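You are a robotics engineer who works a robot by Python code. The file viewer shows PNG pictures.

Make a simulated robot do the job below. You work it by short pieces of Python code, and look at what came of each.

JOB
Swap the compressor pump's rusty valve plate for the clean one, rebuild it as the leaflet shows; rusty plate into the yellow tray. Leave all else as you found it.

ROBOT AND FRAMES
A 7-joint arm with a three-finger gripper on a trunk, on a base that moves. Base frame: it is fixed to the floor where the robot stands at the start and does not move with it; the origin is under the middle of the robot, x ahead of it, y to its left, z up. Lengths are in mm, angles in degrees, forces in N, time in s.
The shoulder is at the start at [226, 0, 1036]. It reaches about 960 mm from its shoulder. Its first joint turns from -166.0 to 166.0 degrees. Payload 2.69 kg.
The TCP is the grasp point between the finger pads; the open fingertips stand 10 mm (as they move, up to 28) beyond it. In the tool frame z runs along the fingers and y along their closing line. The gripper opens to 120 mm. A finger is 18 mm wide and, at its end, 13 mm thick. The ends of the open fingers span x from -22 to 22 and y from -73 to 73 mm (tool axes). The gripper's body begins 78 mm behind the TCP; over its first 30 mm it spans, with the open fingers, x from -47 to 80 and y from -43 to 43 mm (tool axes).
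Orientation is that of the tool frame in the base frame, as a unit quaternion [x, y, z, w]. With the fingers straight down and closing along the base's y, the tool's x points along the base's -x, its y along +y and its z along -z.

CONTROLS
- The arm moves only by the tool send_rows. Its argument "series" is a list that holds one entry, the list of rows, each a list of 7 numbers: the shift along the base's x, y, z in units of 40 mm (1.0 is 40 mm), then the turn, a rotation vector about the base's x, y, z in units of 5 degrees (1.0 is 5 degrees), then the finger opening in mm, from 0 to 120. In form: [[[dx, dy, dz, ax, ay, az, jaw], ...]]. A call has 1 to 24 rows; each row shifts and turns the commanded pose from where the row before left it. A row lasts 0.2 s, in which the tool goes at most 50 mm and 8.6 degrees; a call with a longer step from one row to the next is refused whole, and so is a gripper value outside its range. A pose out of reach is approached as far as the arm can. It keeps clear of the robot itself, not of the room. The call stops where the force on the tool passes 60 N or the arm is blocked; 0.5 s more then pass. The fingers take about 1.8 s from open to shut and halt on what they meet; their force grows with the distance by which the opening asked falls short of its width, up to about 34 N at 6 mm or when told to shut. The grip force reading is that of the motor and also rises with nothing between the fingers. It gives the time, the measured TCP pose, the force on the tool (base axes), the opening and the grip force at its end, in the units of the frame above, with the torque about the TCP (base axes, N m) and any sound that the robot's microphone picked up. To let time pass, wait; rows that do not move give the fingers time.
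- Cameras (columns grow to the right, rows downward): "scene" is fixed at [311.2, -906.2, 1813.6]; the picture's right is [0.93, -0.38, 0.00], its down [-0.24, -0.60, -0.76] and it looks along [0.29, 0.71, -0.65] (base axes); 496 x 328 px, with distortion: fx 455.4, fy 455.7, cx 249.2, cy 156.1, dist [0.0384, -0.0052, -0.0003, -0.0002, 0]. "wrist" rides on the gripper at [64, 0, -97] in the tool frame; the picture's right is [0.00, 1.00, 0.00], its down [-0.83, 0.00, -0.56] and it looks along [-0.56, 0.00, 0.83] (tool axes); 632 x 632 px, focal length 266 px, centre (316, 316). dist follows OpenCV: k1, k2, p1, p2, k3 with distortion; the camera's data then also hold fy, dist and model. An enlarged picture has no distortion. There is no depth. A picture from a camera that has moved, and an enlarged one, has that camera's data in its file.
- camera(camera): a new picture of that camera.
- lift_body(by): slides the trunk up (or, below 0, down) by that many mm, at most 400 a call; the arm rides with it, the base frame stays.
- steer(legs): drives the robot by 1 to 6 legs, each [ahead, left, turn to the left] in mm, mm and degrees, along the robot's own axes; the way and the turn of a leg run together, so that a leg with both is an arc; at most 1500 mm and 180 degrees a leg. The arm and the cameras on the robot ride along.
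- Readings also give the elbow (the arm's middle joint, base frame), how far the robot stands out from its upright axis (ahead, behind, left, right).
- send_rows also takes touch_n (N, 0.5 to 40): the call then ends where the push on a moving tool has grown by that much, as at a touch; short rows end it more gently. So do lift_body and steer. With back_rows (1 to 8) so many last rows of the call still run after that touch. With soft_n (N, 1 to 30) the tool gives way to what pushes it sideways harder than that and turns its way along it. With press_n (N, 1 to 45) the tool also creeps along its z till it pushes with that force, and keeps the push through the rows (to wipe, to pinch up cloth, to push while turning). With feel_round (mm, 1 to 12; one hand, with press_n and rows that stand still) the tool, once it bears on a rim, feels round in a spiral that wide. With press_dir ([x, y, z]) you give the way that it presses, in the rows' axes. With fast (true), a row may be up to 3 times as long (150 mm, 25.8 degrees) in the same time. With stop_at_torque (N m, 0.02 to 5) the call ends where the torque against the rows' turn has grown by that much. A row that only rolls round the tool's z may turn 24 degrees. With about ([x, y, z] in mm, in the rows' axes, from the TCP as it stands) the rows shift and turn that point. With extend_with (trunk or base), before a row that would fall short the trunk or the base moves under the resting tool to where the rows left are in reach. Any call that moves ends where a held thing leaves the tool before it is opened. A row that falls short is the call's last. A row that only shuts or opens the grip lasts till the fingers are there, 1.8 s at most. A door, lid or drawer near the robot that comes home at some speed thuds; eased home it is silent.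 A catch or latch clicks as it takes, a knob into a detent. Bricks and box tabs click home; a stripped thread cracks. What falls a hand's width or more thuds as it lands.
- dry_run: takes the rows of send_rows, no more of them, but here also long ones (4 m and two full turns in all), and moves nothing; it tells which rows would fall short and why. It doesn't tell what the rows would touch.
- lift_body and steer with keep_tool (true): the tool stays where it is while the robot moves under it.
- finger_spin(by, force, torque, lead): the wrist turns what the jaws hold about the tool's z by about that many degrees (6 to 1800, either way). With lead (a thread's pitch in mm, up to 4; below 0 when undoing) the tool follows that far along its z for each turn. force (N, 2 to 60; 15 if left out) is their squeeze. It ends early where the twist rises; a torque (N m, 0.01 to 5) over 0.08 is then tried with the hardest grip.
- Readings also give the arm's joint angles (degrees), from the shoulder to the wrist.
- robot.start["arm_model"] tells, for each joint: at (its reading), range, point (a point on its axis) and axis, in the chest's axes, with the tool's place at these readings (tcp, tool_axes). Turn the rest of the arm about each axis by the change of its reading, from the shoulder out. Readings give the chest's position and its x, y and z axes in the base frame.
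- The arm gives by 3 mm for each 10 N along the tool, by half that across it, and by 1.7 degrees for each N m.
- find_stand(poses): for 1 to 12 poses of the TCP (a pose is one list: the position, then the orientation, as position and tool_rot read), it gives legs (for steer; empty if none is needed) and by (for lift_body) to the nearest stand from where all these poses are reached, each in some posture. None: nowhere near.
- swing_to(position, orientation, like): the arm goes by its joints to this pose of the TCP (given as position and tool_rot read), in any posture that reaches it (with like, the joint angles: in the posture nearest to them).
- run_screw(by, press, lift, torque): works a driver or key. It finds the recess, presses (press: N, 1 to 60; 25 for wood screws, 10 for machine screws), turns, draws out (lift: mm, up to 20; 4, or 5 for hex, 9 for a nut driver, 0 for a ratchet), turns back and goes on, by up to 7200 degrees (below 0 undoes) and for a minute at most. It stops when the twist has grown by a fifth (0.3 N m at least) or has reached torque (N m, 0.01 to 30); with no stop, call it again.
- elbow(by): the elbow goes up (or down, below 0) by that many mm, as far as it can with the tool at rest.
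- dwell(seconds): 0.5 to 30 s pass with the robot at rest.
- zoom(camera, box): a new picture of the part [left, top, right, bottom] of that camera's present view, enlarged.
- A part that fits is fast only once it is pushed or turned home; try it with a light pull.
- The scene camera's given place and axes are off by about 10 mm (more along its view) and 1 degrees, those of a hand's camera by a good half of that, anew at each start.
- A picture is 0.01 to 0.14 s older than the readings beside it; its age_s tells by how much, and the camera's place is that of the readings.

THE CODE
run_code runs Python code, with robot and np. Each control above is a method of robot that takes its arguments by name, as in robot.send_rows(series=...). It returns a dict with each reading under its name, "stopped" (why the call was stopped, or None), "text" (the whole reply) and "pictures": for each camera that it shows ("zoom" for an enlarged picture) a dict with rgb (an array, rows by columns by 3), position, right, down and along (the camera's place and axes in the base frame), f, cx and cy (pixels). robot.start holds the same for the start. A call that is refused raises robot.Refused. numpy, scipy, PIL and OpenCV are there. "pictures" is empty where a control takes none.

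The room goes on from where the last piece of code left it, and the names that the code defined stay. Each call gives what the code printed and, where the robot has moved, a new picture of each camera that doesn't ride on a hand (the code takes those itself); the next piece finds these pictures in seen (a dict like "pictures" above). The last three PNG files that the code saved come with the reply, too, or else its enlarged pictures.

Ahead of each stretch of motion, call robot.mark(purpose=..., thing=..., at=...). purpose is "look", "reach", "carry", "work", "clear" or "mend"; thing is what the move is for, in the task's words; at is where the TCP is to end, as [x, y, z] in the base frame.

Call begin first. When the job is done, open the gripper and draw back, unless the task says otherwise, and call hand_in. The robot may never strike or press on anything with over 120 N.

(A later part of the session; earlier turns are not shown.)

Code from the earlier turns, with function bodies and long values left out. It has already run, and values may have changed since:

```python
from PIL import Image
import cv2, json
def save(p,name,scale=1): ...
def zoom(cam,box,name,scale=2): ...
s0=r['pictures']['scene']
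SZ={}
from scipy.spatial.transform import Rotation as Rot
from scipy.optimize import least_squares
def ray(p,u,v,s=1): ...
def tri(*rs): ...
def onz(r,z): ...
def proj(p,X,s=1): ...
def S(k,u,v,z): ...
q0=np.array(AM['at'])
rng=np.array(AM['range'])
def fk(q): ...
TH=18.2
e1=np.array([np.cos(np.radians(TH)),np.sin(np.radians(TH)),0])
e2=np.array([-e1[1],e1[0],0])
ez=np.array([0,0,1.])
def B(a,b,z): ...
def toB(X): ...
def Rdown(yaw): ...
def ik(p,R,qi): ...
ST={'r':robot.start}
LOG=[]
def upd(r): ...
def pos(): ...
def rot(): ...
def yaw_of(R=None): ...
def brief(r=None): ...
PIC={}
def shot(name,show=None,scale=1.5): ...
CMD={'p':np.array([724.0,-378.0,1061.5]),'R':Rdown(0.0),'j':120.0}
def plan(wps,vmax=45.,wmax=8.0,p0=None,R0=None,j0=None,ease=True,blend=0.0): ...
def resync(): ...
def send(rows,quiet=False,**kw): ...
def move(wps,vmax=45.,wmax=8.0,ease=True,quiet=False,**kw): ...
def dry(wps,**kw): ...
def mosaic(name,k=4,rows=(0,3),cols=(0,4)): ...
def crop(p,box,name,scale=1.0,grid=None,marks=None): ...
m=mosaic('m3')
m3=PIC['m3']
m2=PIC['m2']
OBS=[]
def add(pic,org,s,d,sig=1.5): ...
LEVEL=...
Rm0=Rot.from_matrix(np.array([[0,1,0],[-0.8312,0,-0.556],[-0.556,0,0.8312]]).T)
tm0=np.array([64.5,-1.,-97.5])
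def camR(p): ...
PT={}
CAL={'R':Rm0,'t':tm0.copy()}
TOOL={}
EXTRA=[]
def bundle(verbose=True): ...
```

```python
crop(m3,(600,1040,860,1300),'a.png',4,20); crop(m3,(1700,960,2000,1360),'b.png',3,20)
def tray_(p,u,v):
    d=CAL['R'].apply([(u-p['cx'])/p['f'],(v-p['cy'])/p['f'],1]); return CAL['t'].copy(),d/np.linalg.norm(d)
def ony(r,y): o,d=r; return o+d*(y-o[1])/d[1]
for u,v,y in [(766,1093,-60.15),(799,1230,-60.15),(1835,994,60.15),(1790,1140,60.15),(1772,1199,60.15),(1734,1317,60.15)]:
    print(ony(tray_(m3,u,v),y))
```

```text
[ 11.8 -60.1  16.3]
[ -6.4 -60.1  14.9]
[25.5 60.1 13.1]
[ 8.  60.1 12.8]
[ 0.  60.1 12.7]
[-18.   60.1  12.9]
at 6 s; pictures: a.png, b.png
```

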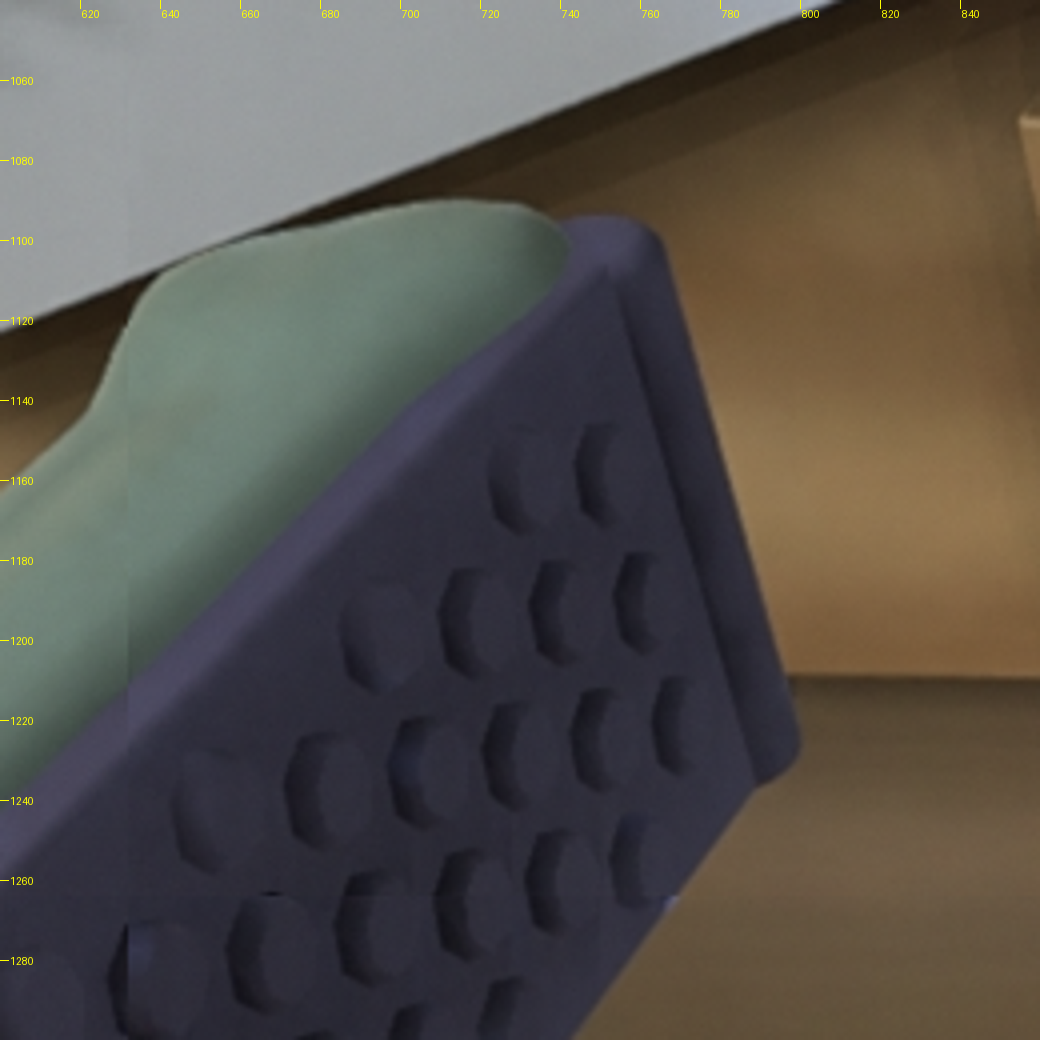

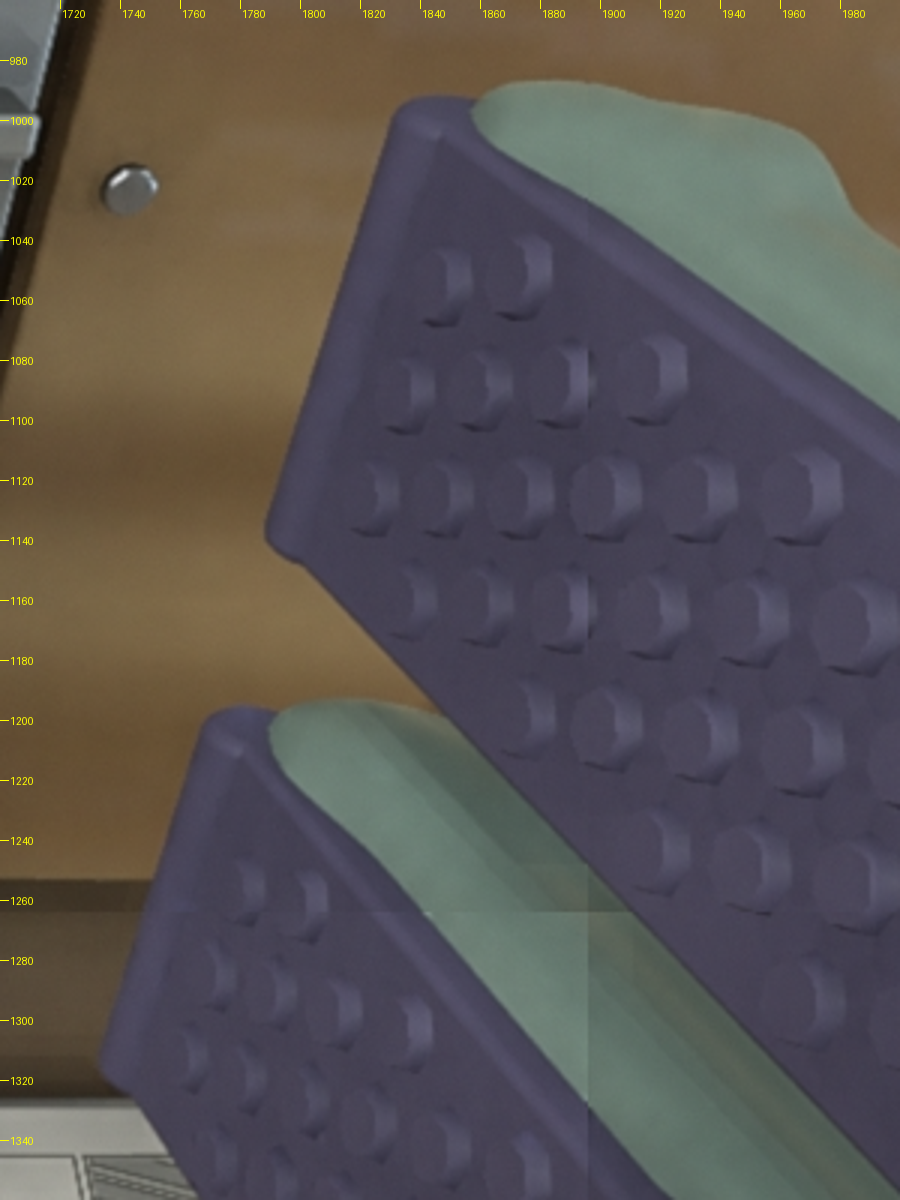

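```python
EXTRA[:]=[lambda Rm,tm,X:(tm-np.array([62.2,-2.3,-102.7]))/np.array([0.5,0.4,1.0])]
add('m3',(700,650),1.1,dict(cap=(688,500)),4); add('s_pump',(0,0),2,dict(cap=(477,70)),2)
bundle()
for n in ('cap','hNL','hNR','hFR','sNR','sNL','sFR','sFL','lbNR','post','peg0','blk0'): print(n,toB(PT[n]))
def cam(n):
    p=PIC[n]
    if n.startswith('s_'): Rc,tc=CAL['cams']['s']
    elif n in TOOL: Rc,tc=TOOL[n][0]*CAL['R'],TOOL[n][1]+TOOL[n][0].apply(CAL['t'])
    else: Rc,tc=p['R']*CAL['R'],p['tcp']+p['R'].apply(CAL['t'])
    M=Rc.as_matrix(); return dict(rgb=p['rgb'],position=tc,right=M[:,0],down=M[:,1],along=M[:,2],f=p['f'],cx=p['cx'],cy=p['cy'])
def ortho(n,z,a0,a1,b0,b1,name=None,ppm=8,grid=10,marks=None):
    """top view, bench frame: up = +e1, left = +e2"""
    from PIL import ImageDraw
    c=cam(n) if isinstance(n,str) else n
    H=int((a1-a0)*ppm);W=int((b1-b0)*ppm)
    aa=a1-(np.arange(H)+0.5)/ppm; bb=b1-(np.arange(W)+0.5)/ppm
    X=aa[:,None,None]*e1+bb[None,:,None]*e2+z*ez
    uv=(proj(c,X)-0.5).astype(np.float32)
    im=cv2.remap(c['rgb'],uv[...,0],uv[...,1],cv2.INTER_CUBIC)
    if name:
        I=Image.fromarray(im); d=ImageDraw.Draw(I)
        for a in range(int(np.ceil(a0/grid))*grid,int(a1)+1,grid):
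            y=(a1-a)*ppm; d.line([(0,y),(10,y)],fill=(255,255,0)); d.text((12,y-5),str(a),fill=(255,255,0))
            for b in range(int(np.ceil(b0/grid))*grid,int(b1)+1,grid):
                x=(b1-b)*ppm; d.point([(x,y),(x+1,y),(x-1,y),(x,y+1),(x,y-1)],fill=(0,255,255))
        for b in range(int(np.ceil(b0/grid))*grid,int(b1)+1,grid):
            x=(b1-b)*ppm; d.line([(x,0),(x,10)],fill=(255,255,0)); d.text((x-8,12),str(b),fill=(255,255,0))
        for mk in marks or []:
            x=(b1-mk[1])*ppm;y=(a1-mk[0])*ppm
            if len(mk)>2: r_=mk[2]*ppm; d.ellipse([x-r_,y-r_,x+r_,y+r_],outline=(255,0,255))
            d.line([(x-4,y),(x+4,y)],fill=(255,0,255)); d.line([(x,y-4),(x,y+4)],fill=(255,0,255))
        I.save(name)
    return im
PC=toB((PT['hNL']+PT['hFR'])/2); print('pump centre',PC)
ortho('m3',PT['cap'][2],785,865,-115,-35,'a.png',10,marks=[(PC[0],PC[1],25)])
c=cam('s_pump')
for v in (113,152,162): 
    o,d=ray(c,477,v,2); 
    zs=np.arange(940,1000,.1); ds=np.array([np.linalg.norm(toB(onz((o,d),z))[:2]-PC[:2]) for z in zs]); print(v,[round(zs[(np.abs(ds-r_)+1e3*(np.gradient(ds)<0)).argmin()],1) for r_ in(25,20)])
def ik3(X,yaw,q3=-60,qi=None):
    qi=np.array(ST['r']['joint angles'] if qi is None else qi,float); p=np.array(X)-np.array(ST['r']['chest position']); R=Rdown(yaw).as_matrix()
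    def f(q):
        pp,RR,_=fk(q); return np.r_[(pp-p),Rot.from_matrix(RR@R.T).as_rotvec()*300,(q[2]-q3)*1]
    s=least_squares(f,np.clip(qi,rng[:,0]+1,rng[:,1]-1),bounds=(rng[:,0],rng[:,1]))
    return s.x,toB(fk(s.x)[2][3]+np.array(ST['r']['chest position']))
for X,y in [(B(900,130,835),TH),(B(780,350,835),TH),(B(850,200,835),TH),(B(850,200,835),TH+90),(B(825,-73,960),TH-90),(B(825,-73,960),TH+90),(B(800,-450,840),TH+90),(B(1130,-380,840),TH+90),(B(1130,-380,840),TH-90)]:
    print(toB(X),y,*ik3(X,y))
print(toB(ST['r']['elbow']))
```

```text
m2 rms 0.49 []
m3 rms 0.62 []
s_pump rms 0.82 []
s_plate rms 0.53 []
s_left rms 0.35 []
s_right rms 0.49 []
s_span rms 0.48 []
handeye [-0.36, 0.07, -0.24, -2.25, -1.29, -4.97] sd [0.25, 0.16, 0.19, 0.5, 0.4, 0.99] scene [0.27, 0.2, 0.42, 7.58, 5.66, -3.25]
m2 [0.1, -0.09, -0.06, -0.59, -0.83, -0.11]
m3 [0.08, 0.06, 0.0, -0.2, 0.21, -0.34]
cap [823.6 -73.8 982.5]
hNL [776.8   2.3 952.7]
hNR [ 776.1 -148.9  952.7]
hFR [ 873.1 -149.6  952.7]
sNR [ 786.8 -127.4  968.9]
sNL [787.6 -19.5 968.8]
sFR [ 862.3 -138.6  968.8]
sFL [863.4  -8.7 968.8]
lbNR [752.   71.8 802.9]
post [796.3 125.4 840. ]
peg0 [781.8 200.7 810.2]
blk0 [851.7 200.8 812.5]
pump centre [825.  -73.7 952.7]
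113 [np.float64(979.9), np.float64(976.3)]
152 [np.float64(961.3), np.float64(957.6)]
162 [np.float64(956.5), np.float64(952.8)]
[900. 130. 835.] 18.2 [  -7.    70.2  -67.6  103.3   74.2 -115.    84.6] [ 835.8 -195.8  925.9]
[780. 350. 835.] 18.2 [ -43.9   70.6  -60.1   82.6   64.5 -115.    97.3] [790.7  15.9 932. ]
[850. 200. 835.] 18.2 [ -17.7   70.2  -67.2  101.7   73.5 -115.    93.4] [ 836.4 -132.   926.2]
[850. 200. 835.] 108.2 [ -17.7   70.2  -67.2  101.7   73.5 -115.     3.4] [ 836.4 -131.9  926.2]
[825. -73. 960.] -71.8 [  31.7   97.1  -65.5  127.9  111.2 -104.2  172. ] [ 746.2 -412.6 1094.5]
[825. -73. 960.] 108.2 [  26.3   87.   -60.2  128.   106.9 -115.    -3.6] [ 771.2 -392.2 1033.9]
[ 800. -450.  840.] 108.2 [  80.4   70.8  -71.2  119.5   81.4 -115.   -74.2] [ 474.3 -506.2  927.4]
[1130. -380.  840.] 108.2 [  23.7   79.6  -60.    53.4   62.8 -106.7  -85.3] [ 779.1 -377.1  987.5]
[1130. -380.  840.] -71.8 [  23.7   79.6  -60.    53.4   62.8 -106.7   94.7] [ 779.1 -377.2  987.5]
[ 688.9 -412.4 1205.6]
at 6 s; pictures: a.png
```

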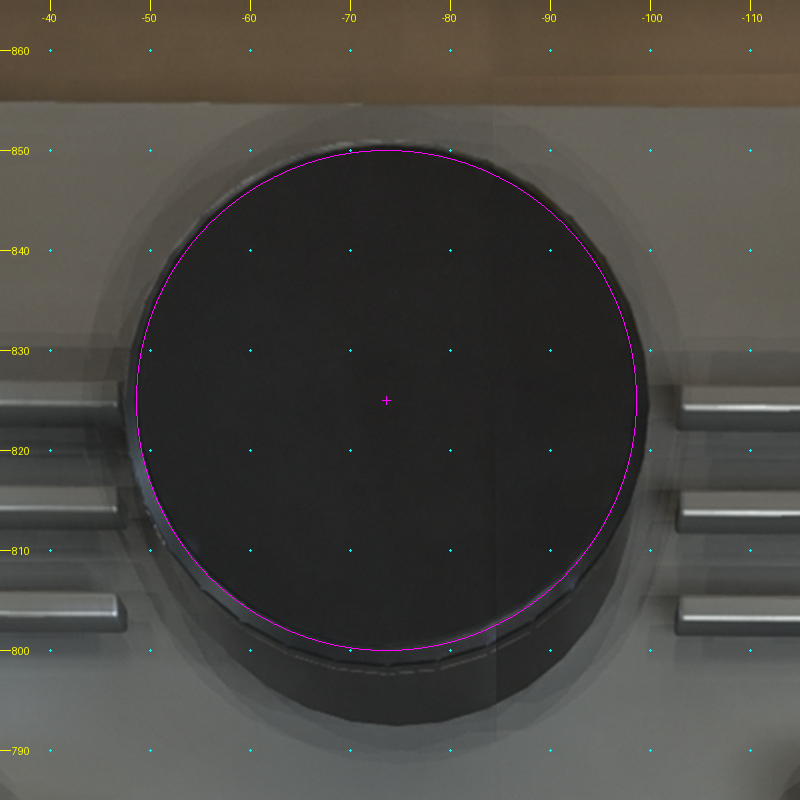

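```python
def jac(q):
    p,R,pts=fk(q); J=np.zeros((6,7))
    for i in range(7):
        dq=q.copy(); dq[i]+=0.01; p2,R2,_=fk(dq); J[:,i]=np.r_[p2-p,Rot.from_matrix(R2@R.T).as_rotvec()*300]/0.01
    return J
def sim(q,wps,p0,R0,ch=None):
    ch=np.array(ST['r']['chest position']) if ch is None else ch
    q=np.array(q,float); rows,_=plan(wps,vmax=10,wmax=2,p0=p0,R0=R0,ease=False); p=np.array(p0,float);R=R0; out=[]
    for row in rows:
        p=p+np.array(row[:3])*40; R=Rot.from_rotvec(np.radians(np.array(row[3:6])*5))*R
        for it in range(2):
            pp,RR,_=fk(q); e=np.r_[p-ch-pp,(R*Rot.from_matrix(RR).inv()).as_rotvec()*300]; J=jac(q); dq=np.linalg.pinv(J)@e
            bad=((q+dq)>rng[:,1])|((q+dq)<rng[:,0])
            if bad.any(): J[:,bad]=0; dq=np.linalg.pinv(J)@e
            q=q+dq
        out.append((q.copy(),toB(fk(q)[2][3]+ch)))
    return out
o=sim(q0,[(B(800,-290,1045),TH)],[724,-378,1061.5],Rdown(0)); print(o[-1])
o=sim(o[-1][0],[(B(803,-82,1050),TH)],B(800,-290,1045),Rdown(TH)); print(o[-1])
qn=ST['r']['joint angles']
o=sim(qn,[(B(825,-74,990),TH),(B(825,-74,1040),TH),(B(880,130,1000),TH),(B(900,130,835),TH)],CMD['p'],CMD['R']); print(o[-1])
o=sim(qn,[(B(780,350,1000),TH),(B(780,350,835),TH)],CMD['p'],CMD['R']); print(o[-1])
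```

```text
(array([ 78.2, 119.5, -62.4, 121.5, 129.3, -95. ,  34.2]), array([ 489.8, -468.1, 1226.9]))
(array([ 45.4, 123.7, -61.4, 122.9, 133.1, -91.9,  68.8]), array([ 649.4, -407.5, 1249.1]))
(array([ -2.8, 107.2, -98.7, 103.3, 105.1, -77.9,  85. ]), array([ 835.1, -219.6, 1136.5]))
(array([ -39.3,  107.6, -105.4,   82.6,  109.9,  -77.7,   99.1]), array([ 803.3,   -5.1, 1135. ]))
at 6 s; pictures: none, as the robot has not moved
```

```python
robot.mark(purpose='reach',thing='filter cap',at=list(B(825,-73.7,993)))
move([(B(825,-73.7,1025),TH,90),(B(825,-73.7,993),TH,68)],vmax=20)
m=mosaic('m4'); crop(m,(0,0,2528,1896),'a.png',0.5,200); crop(m,(700,800,1900,1700),'b.png',1.1,100)
print(rot().inv().apply(m['position']-pos()),CMD['R'].inv().apply(m['position']-CMD['p']),toB(ST['r']['elbow']))
```

```text
t 7.8 pos [806.9, 187.4, 994.5] B [825.1 -74.  994.5] yaw 18.19 tilt 0.11 0.02 F [-1.0, -0.1, 0.8] T [0.0, 0.0, -0.02] w 67.5 gf 0.0 stop None
    ["joints allow a turn about the tool's z of: [100.0, -250.0]"]
    meas-cmd [ 0.2 -0.3  1.5] q [36.6, 111.7, -67.1, 124.8, 120.6, -94.8, 75.8]
[ 64.3  -1.2 -98.3] [ 64.4  -1.4 -99.7] [ 708.4 -413.9 1180.4]
at 8 s; pictures: scene, a.png, b.png
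```

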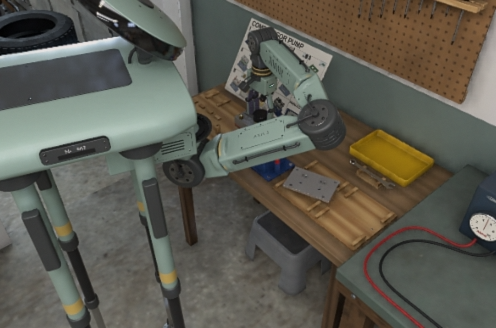

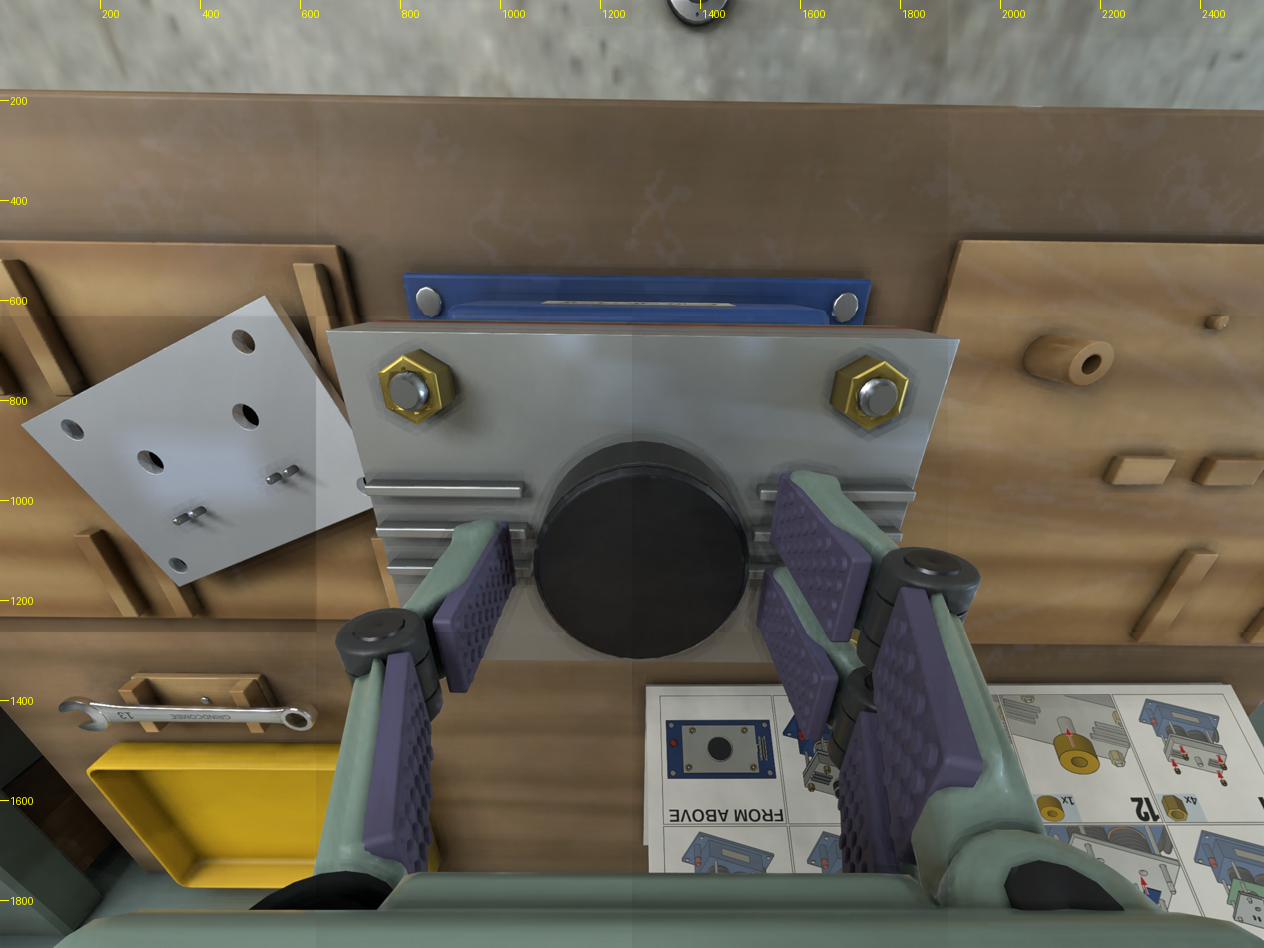

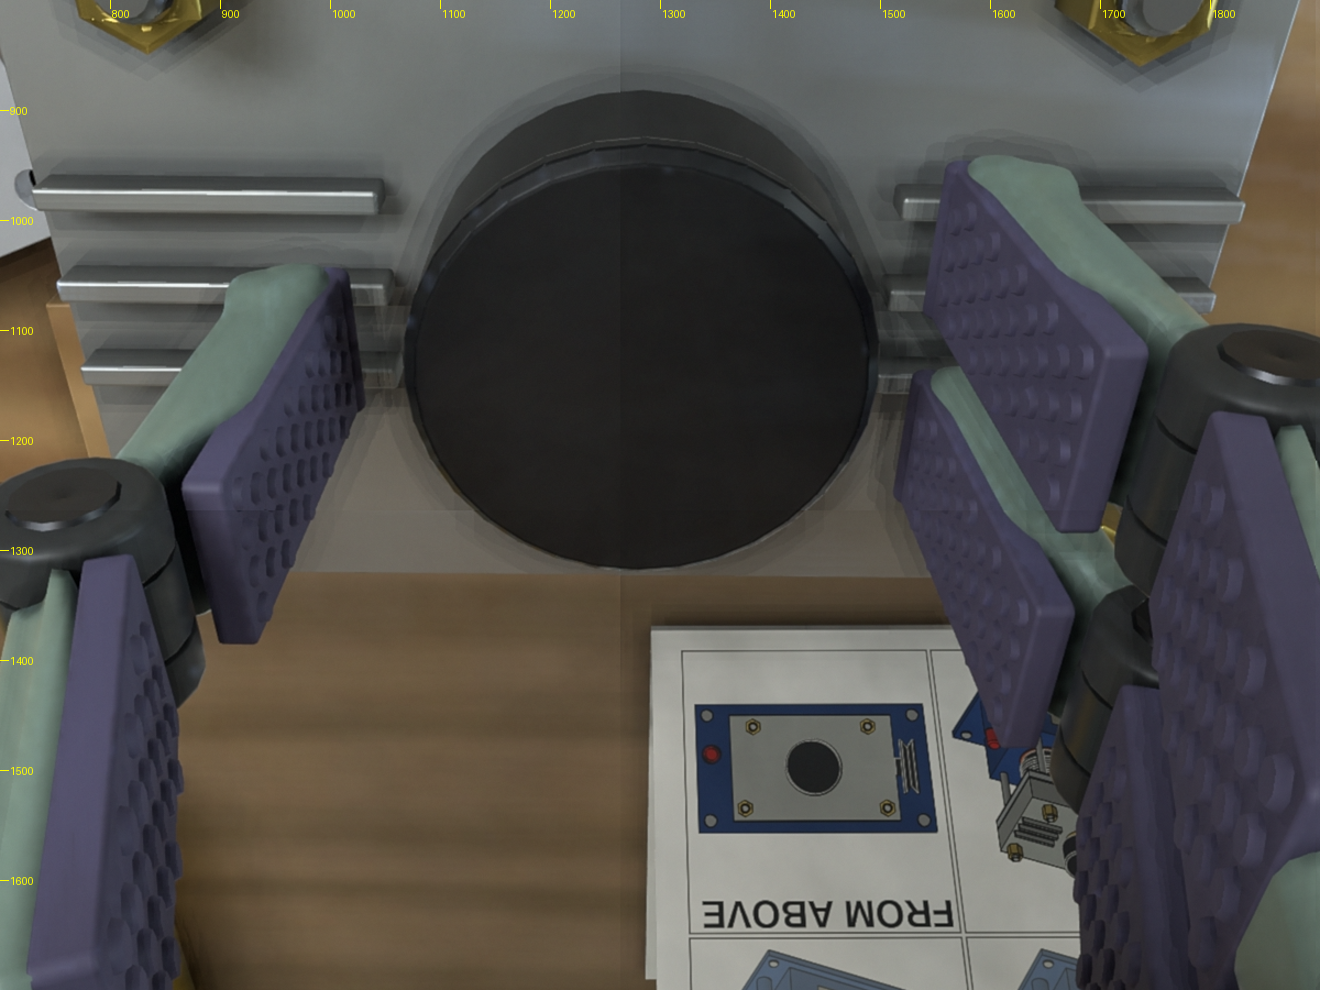

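```python
def onx(r,x): o,d=r; return o+d*(x-o[0])/d[0]
m4=PIC['m4']
for u,v,x in [(766,1093,9),(799,1230,-9),(1835,994,22),(1790,1140,4),(1772,1199,-4),(1734,1317,-22)]:
    print('120:',onx(tray_(m3,u,v),x))
for u,v,x in [(348,267,9),(364,410,-9),(947,162,22),(924,317,4),(914,371,-4),(895,495,-22)]:
    print('67.5:',onx(tray_(m4,700+u/1.1,800+v/1.1),x))
def show_pts(n,names,name,half=40,sc=3):
    from PIL import ImageDraw
    c=cam(n); tiles=[]; out={}
    for k in names:
        u,v=proj(c,PT[k]); 
        if not(half<u<c['rgb'].shape[1]-half and half<v<c['rgb'].shape[0]-half): continue
        u0,v0=int(round(u))-half,int(round(v))-half
        im=Image.fromarray(c['rgb']).crop((u0,v0,u0+2*half,v0+2*half)).resize((2*half*sc,)*2,Image.BICUBIC); d=ImageDraw.Draw(im)
        x,y=(u-u0)*sc,(v-v0)*sc; d.line([(x-5,y),(x+5,y)],fill=(255,0,255)); d.line([(x,y-5),(x,y+5)],fill=(255,0,255)); d.text((3,3),k,fill=(255,255,0))
        out[k]=(u0,v0,len(tiles)); tiles.append(im)
    W=2*half*sc; nc=5; I=Image.new('RGB',(W*nc,W*((len(tiles)+nc-1)//nc)))
    for i,t in enumerate(tiles): I.paste(t,((i%nc)*W,(i//nc)*W))
    I.save(name); SP.update(n=n,out=out,W=W,sc=sc,nc=nc)
SP={}
def add_sp(d,sig=1.5):
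    for k,(x,y) in d.items():
        u0,v0,i=SP['out'][k]; add(SP['n'],(u0,v0),SP['sc'],{k:(x-(i%SP['nc'])*SP['W'],y-(i//SP['nc'])*SP['W'])},sig)
show_pts('m4',['hNL','hNR','sNR','sNL','boltNR','boltNL','pcNL','pcFR','phNR','phNL','phFR','portL','portR','post','peg0','lbNR','rbNL','ring','spscrew','blk0'],'a.png')
```

```text
120: [  9.  -60.3  11.2]
120: [ -9.  -60.3   9.8]
120: [22.  59.8  9.7]
120: [ 4.  60.2 10.1]
120: [-4.  60.1  9.9]
120: [-22.   60.    9.8]
67.5: [  9.  -34.1  26.6]
67.5: [ -9.  -34.   24.6]
67.5: [22.  33.6 25.4]
67.5: [ 4.  33.5 24.3]
67.5: [-4.  33.9 26. ]
67.5: [-22.   33.9  25.7]
at 8 s; pictures: a.png
```

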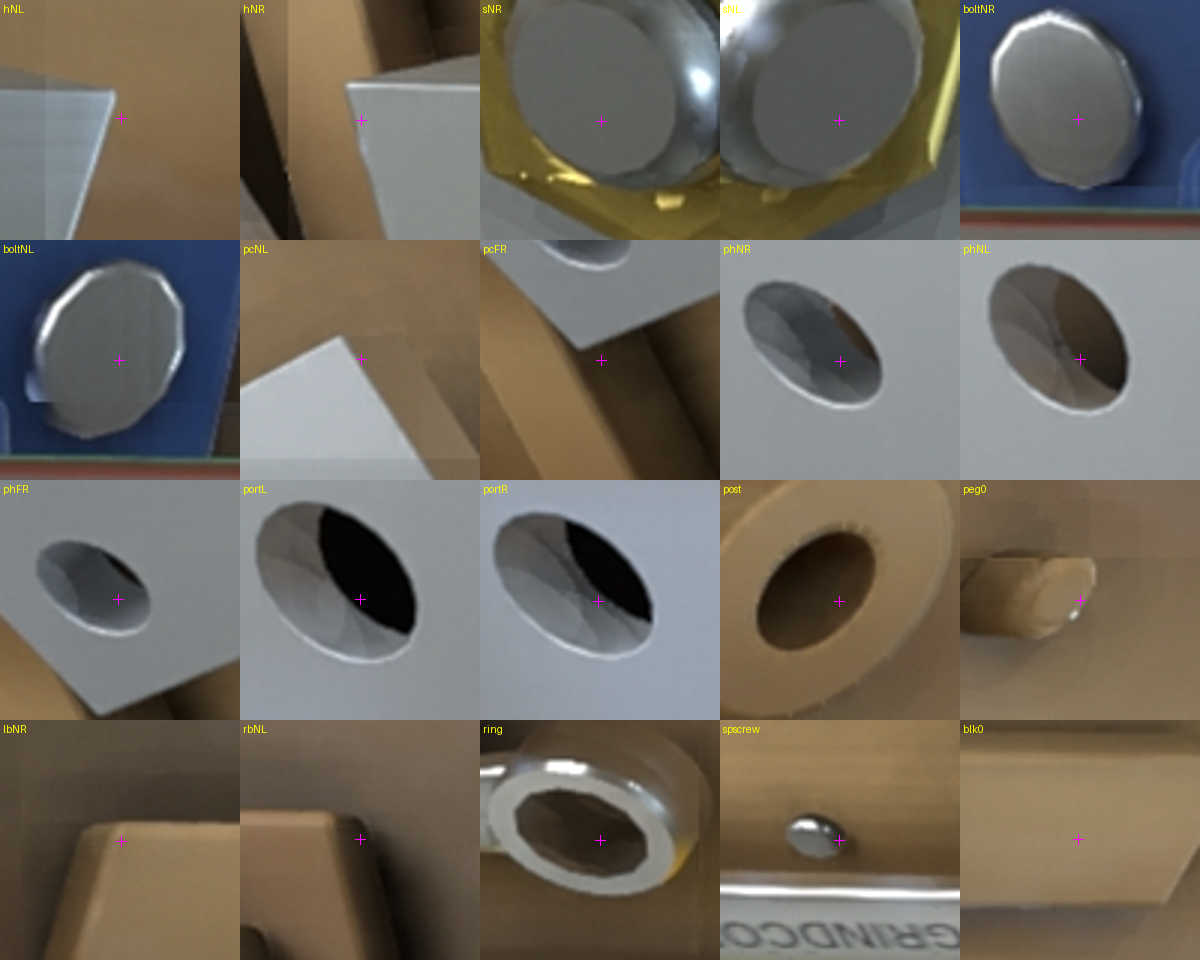

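```python
add_sp(dict(hNL=(117,92),hNR=(347,85),sNR=(593,89),sNL=(836,88),boltNR=(1062,94),boltNL=(113,347),pcNL=(342,337),pcFR=(582,349),phNR=(813,345),phNL=(1059,339),phFR=(94,588),portL=(337,583),portR=(575,586),post=(817,591),peg0=(1066,591),ring=(582,832),spscrew=(813,834)),1.0)
bundle()
for n in ('cap','hNL','hNR','hFR','sNR','sNL','sFR','sFL','lbNR','post','peg0','blk0'): print(n,toB(PT[n]))
def grip(j,n=1,**kw):
    return send([[0,0,0,0,0,0,float(j)]]*n,**kw)
robot.mark(purpose='work',thing='filter cap',at=list(B(825,-73.7,1025)))
grip(0)
move([(B(825,-73.7,1003),TH)],vmax=4,ease=False,touch_n=25)
shot('t','a.png')
```

```text
m2 rms 0.58 []
m3 rms 0.69 []
s_pump rms 0.80 [('sNL', [0.4, -2.0])]
s_plate rms 0.54 []
s_left rms 0.41 []
s_right rms 0.53 []
s_span rms 0.54 []
m4 rms 0.22 []
handeye [-0.3, 0.19, -0.33, -2.24, -1.29, -4.98] sd [0.2, 0.14, 0.17, 0.5, 0.4, 0.99] scene [0.24, 0.08, 0.36, 10.81, 7.32, -4.62]
m2 [0.08, -0.07, -0.08, -0.65, -0.89, -0.14]
m3 [-0.02, 0.07, -0.03, -0.56, 0.01, -0.45]
m4 [0.1, 0.04, 0.07, 0.4, 0.26, 0.2]
cap [822.9 -73.6 982.4]
hNL [776.    2.3 952.8]
hNR [ 775.4 -148.7  952.8]
hFR [ 872.2 -149.3  952.8]
sNR [ 786.2 -127.1  968.9]
sNL [786.7 -19.5 968.9]
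sFR [ 861.5 -138.2  968.9]
sFL [862.3  -8.6 968.9]
lbNR [750.7  71.3 803.6]
post [795.2 125.  839.8]
peg0 [780.4 200.3 810.8]
blk0 [850.  200.2 812.9]
t 8.9 pos [807.0, 187.2, 994.7] B [825.1 -74.2 994.7] yaw 18.06 tilt 0.11 0.02 F [-0.4, 0.1, 0.7] T [-0.01, -0.03, -0.05] w 51.9 gf 32.3 stop None
    ['mean force: [0.24, -0.2, 0.08]', "joints allow a turn about the tool's z of: [100.0, -250.0]"]
    meas-cmd [ 0.3 -0.5  1.7] q [36.6, 111.8, -67.1, 124.8, 120.6, -94.8, 75.9]
t 10.0 pos [806.8, 188.8, 1004.1] B [ 825.4  -72.6 1004.1] yaw 18.06 tilt 0.11 0.02 F [0.3, -1.5, -0.7] T [-0.02, -0.03, 0.02] w 51.9 gf 32.7 stop None
    ["joints allow a turn about the tool's z of: [100.0, -250.0]", 'heard: pop']
    meas-cmd [0.1 1.1 1.1] q [36.6, 112.2, -66.0, 124.1, 121.6, -95.7, 75.8]
at 10 s; pictures: scene, a.png
```

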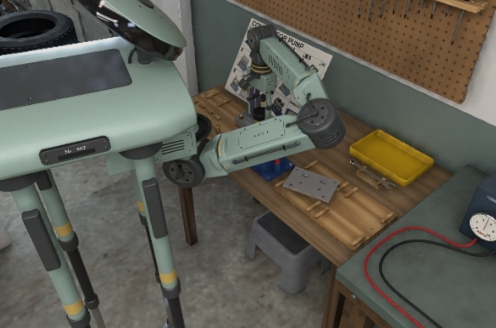

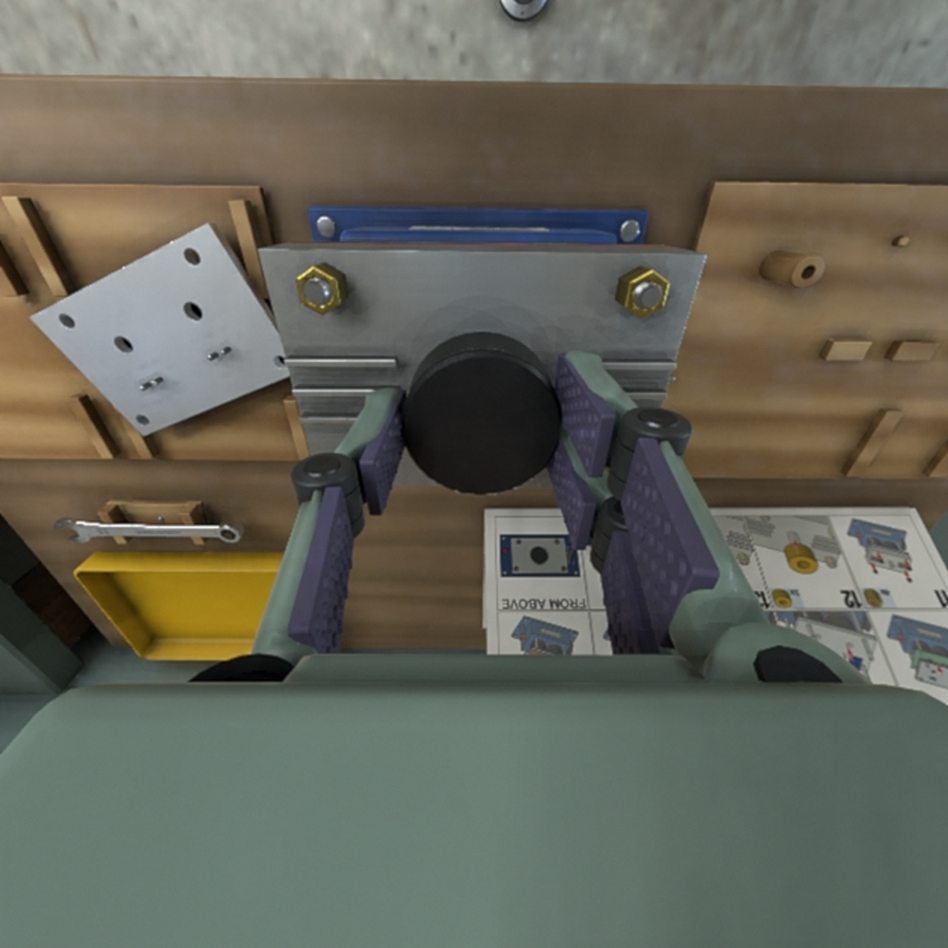

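```python
robot.mark(purpose='carry',thing='filter cap',at=list(B(900,120,830)))
move([(B(825,-73.7,1040),TH,None,25),(B(850,20,1030),TH)])
print(toB(ST['r']['elbow']))
shot('t','a.png')
sc=robot.camera(camera='scene')['pictures']['scene']
u,v=proj(sc,pos()-[0,0,30]); print(u,v)
z=zoom('scene',[int(u-41),int(v-27),int(u+42),int(v+28)],'b.png')
```

```text
t 11.5 pos [802.5, 283.2, 1030.9] B [ 850.8   18.4 1030.9] yaw 18.06 tilt 0.11 0.02 F [-0.3, -0.6, 1.1] T [-0.01, 0.01, 0.0] w 51.9 gf 32.9 stop None
    ["joints allow a turn about the tool's z of: [90.0, -260.0]"]
    meas-cmd [ 1.3 -1.3  0.9] q [17.4, 112.4, -68.2, 111.7, 119.1, -100.2, 83.2]
[ 776.3 -326.5 1185.7]
251.74777518429468 91.37728868261183
at 11 s; pictures: scene, a.png, b.png
```

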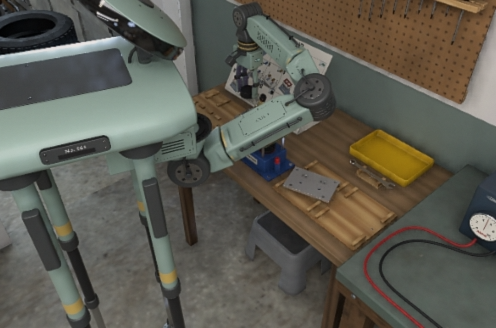

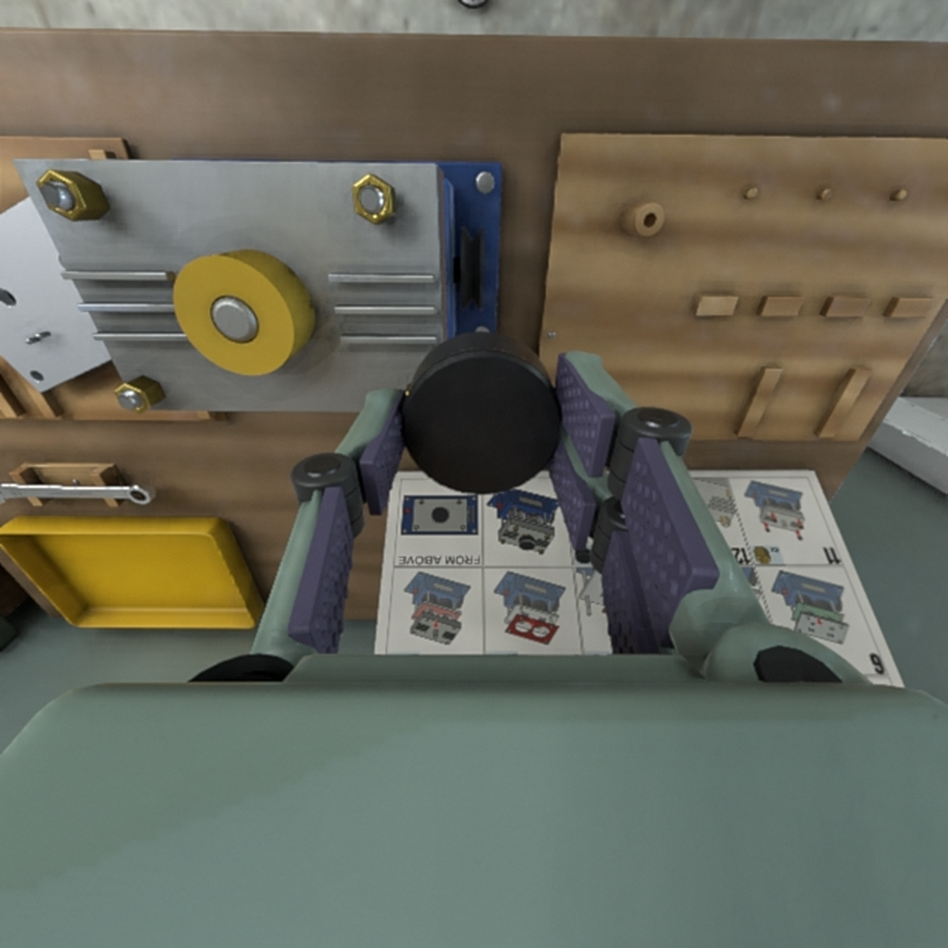

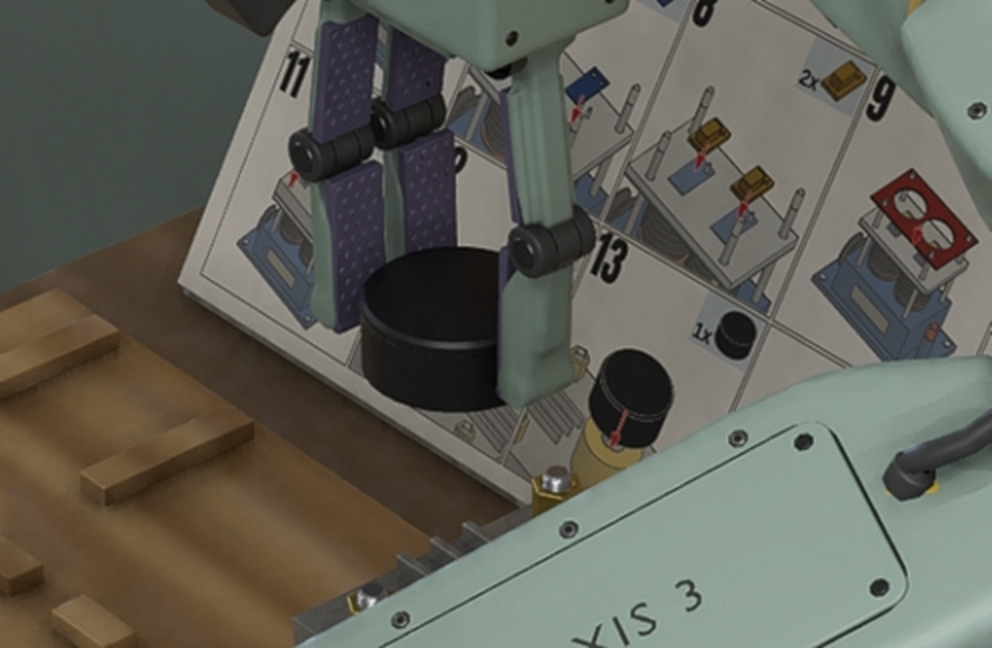

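```python
m=mosaic('m5')
move([(B(895,105,1000),TH),(B(912,125,900),TH)])
print(toB(ST['r']['elbow']))
m=mosaic('m6'); crop(m,(0,0,2528,1896),'a.png',0.5,200)
show_pts('m5',['hNL','hNR','sNR','sNL','sFR','boltNL','post','peg0','peg1','peg2','lbNR','rbNL','ring','blk0'],'b.png')
```

```text
t 13.1 pos [829.7, 404.5, 901.3] B [914.5 125.1 901.3] yaw 18.19 tilt 0.02 -0.11 F [-0.2, 0.5, -0.8] T [0.01, 0.02, 0.01] w 51.9 gf 32.4 stop None
    ["joints allow a turn about the tool's z of: [90.0, -250.0]"]
    meas-cmd [2.4 0.9 1.3] q [-1.6, 104.7, -87.8, 99.3, 104.8, -89.9, 83.0]
[ 834.8 -229.5 1128.8]
at 13 s; pictures: scene, a.png, b.png
```

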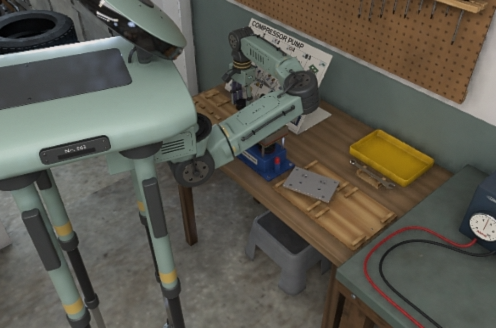

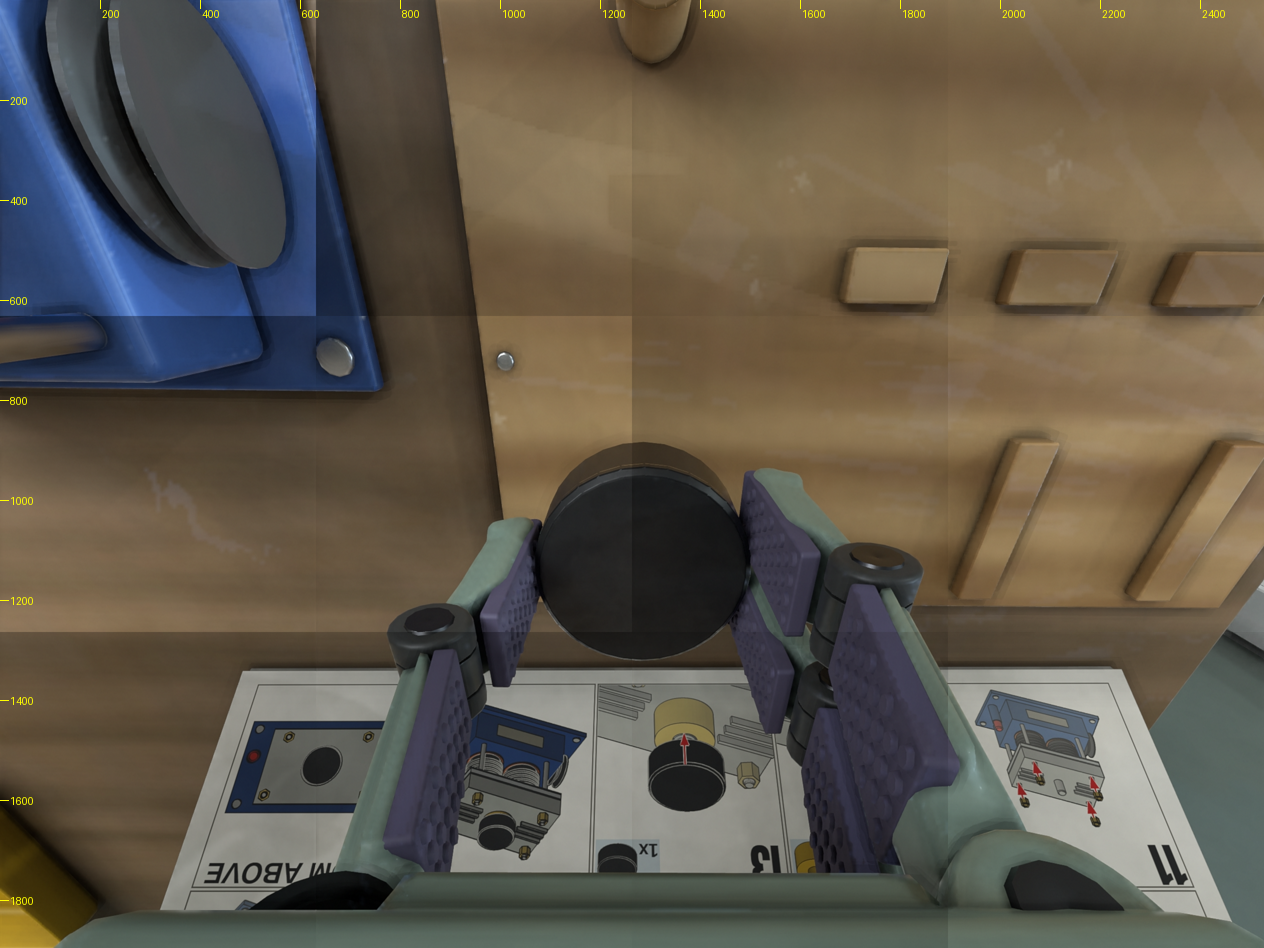

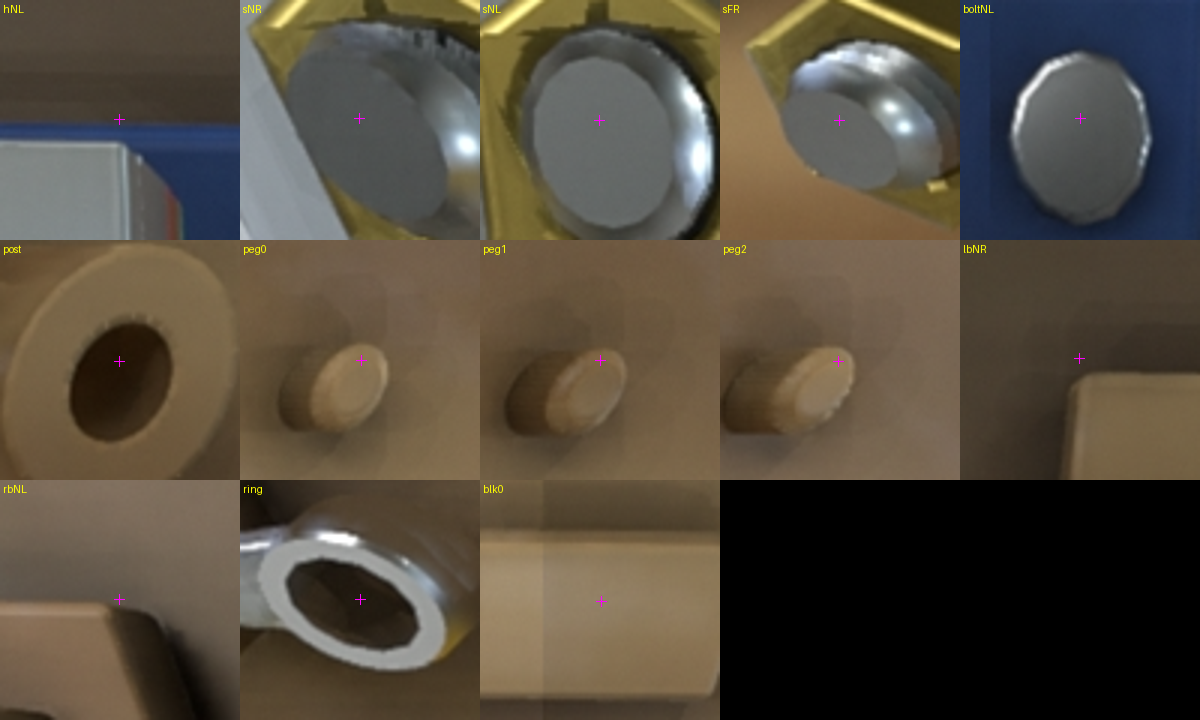

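```python
add_sp(dict(hNL=(124,143),sNR=(367,138),sNL=(604,143),sFR=(840,140),boltNL=(1080,137),post=(121,382),peg0=(357,384),peg1=(596,386),peg2=(826,384),ring=(352,604)),1.0)
move([(B(912,125,843),TH)],vmax=30,quiet=True)
save_cmd=(CMD['p'].copy(),CMD['R'])
r=move([(B(912,125,831),TH)],vmax=2,ease=False,touch_n=3)
print(toB(ST['r']['elbow']))
```

```text
t 15.5 pos [829.1, 406.1, 839.7] B [914.5 126.8 839.7] yaw 18.19 tilt 0.02 -0.11 F [1.1, -0.3, 0.4] T [-0.02, 0.01, 0.0] w 51.9 gf 33.1 stop stopped in row 5: the force on the tool changed by as much as was asked; the commanded pose now lies on the row's line, as far along as the tool got
    ["joints allow a turn about the tool's z of: [90.0, -250.0]", "stopped in row 5: the force on the tool changed by as much as was asked; the commanded pose now lies on the row's line, as far along as the tool got"]
    meas-cmd [0. 0. 0.] q [-1.9, 100.2, -93.0, 101.1, 99.4, -85.3, 84.3]
[ 844.8 -225.3 1097.8]
at 15 s; pictures: scene
```

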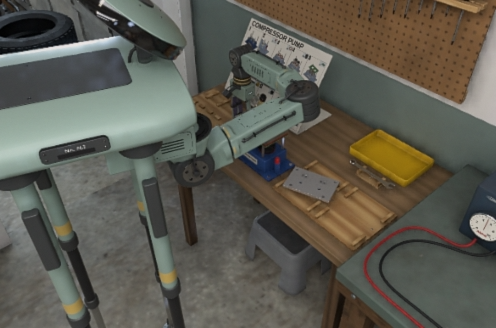

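```python
BIAS=np.array([0.7,0.1,1.2])
for k,p in PIC.items():
    if 'cmd' in p: p['cmd']=p['cmd']+BIAS
CMD['p']=save_cmd[0]+BIAS; CMD['p'][2]=pos()[2]; CMD['R']=save_cmd[1]
def send(rows,quiet=False,**kw):
    import re
    for k in range(0,len(rows),24):
        ch=rows[k:k+24]
        r=upd(robot.send_rows(series=[ch],**kw))
        st=r['stopped']; n=len(ch)
        mm=re.search(r'row (\d+)',st) if st else None
        if mm: n=int(mm.group(1))
        for row in ch[:n]:
            CMD['p']=CMD['p']+np.array(row[:3])*40; CMD['R']=Rot.from_rotvec(np.radians(np.array(row[3:6])*5))*CMD['R']; CMD['j']=row[6]
        if st and "row's line" in st and not any(k_ in kw for k_ in('press_n','soft_n')):
            d=np.array(ch[n-1][:3])
            if np.linalg.norm(d)>0: d=d/np.linalg.norm(d); CMD['p']=CMD['p']+d*((pos()-CMD['p'])@d)
            w=np.array(ch[n-1][3:6])
            if np.linalg.norm(w)>0: w=w/np.linalg.norm(w); CMD['R']=Rot.from_rotvec(w*((rot()*CMD['R'].inv()).as_rotvec()@w))*CMD['R']
            for row in ch[len(ch)-kw.get('back_rows',0):]: CMD['j']=row[6]
        elif st or any(k_ in kw for k_ in('press_n','soft_n')): resync()
        if st: break
    LOG.append((r['time_s'],pos()-CMD['p']))
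    if not quiet:
        brief(r); print('    meas-cmd(B)',toB(pos()-CMD['p']),'cmdB',toB(CMD['p']),'q',r['joint angles'],'elb',toB(r['elbow']))
    return r
def brief(r=None):
    r=r or ST['r']
    R=Rot.from_quat(r['tool_rot']); z=toB(R.as_matrix()[:,2])
    print('t',r['time_s'],'B',toB(r['position']),'yaw %.2f'%yaw_of(R),'tilt %.2f %.2f'%tuple(np.degrees(z[:2])),'F(B)',toB(r['wrist_force']),'T',r['torque'],'w',r['grip_width'],'gf',r['grip_force'],'stop',r['stopped'])
    known=('time_s','position','tool_rot','wrist_force','torque','grip_width','grip_force','joint angles','elbow','trunk travel','robot x','stands out','chest','joints allow','stopped in')
    ex=[l for l in r['text'].split('\n') if not l.startswith(known)]
    if ex: print('   ',ex)
CAP_SPOT=CMD['p'].copy()
bundle()
PC=toB((PT['hNL']+PT['hFR'])/2); print('pump centre',PC)
ortho('m5',976,785,865,-115,-35,'a.png',10,marks=[(PC[0],PC[1],21),(PC[0],PC[1],6)])
ortho('m5',PC[2],785,865,-115,-35,'b.png',10,marks=[(PC[0],PC[1],21)])
```

```text
m2 rms 0.62 []
m3 rms 0.71 []
s_pump rms 0.80 [('sNL', [0.4, -2.1])]
s_plate rms 0.55 []
s_left rms 0.40 []
s_right rms 0.60 []
s_span rms 0.50 []
m4 rms 0.25 []
m5 rms 0.22 []
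handeye [-0.3, 0.2, -0.25, -2.24, -1.29, -4.97] sd [0.18, 0.11, 0.14, 0.5, 0.4, 0.99] scene [0.26, 0.04, 0.41, 11.3, 5.76, -4.0]
m2 [0.05, -0.08, -0.08, -0.53, -0.96, 0.03]
m3 [-0.0, 0.05, -0.04, -0.38, 0.1, 0.05]
m4 [0.11, 0.01, 0.05, 0.62, 0.43, 0.56]
m5 [0.01, 0.08, 0.08, -0.39, 0.08, 0.31]
pump centre [824.4 -73.3 952.9]
at 15 s; pictures: a.png, b.png
```

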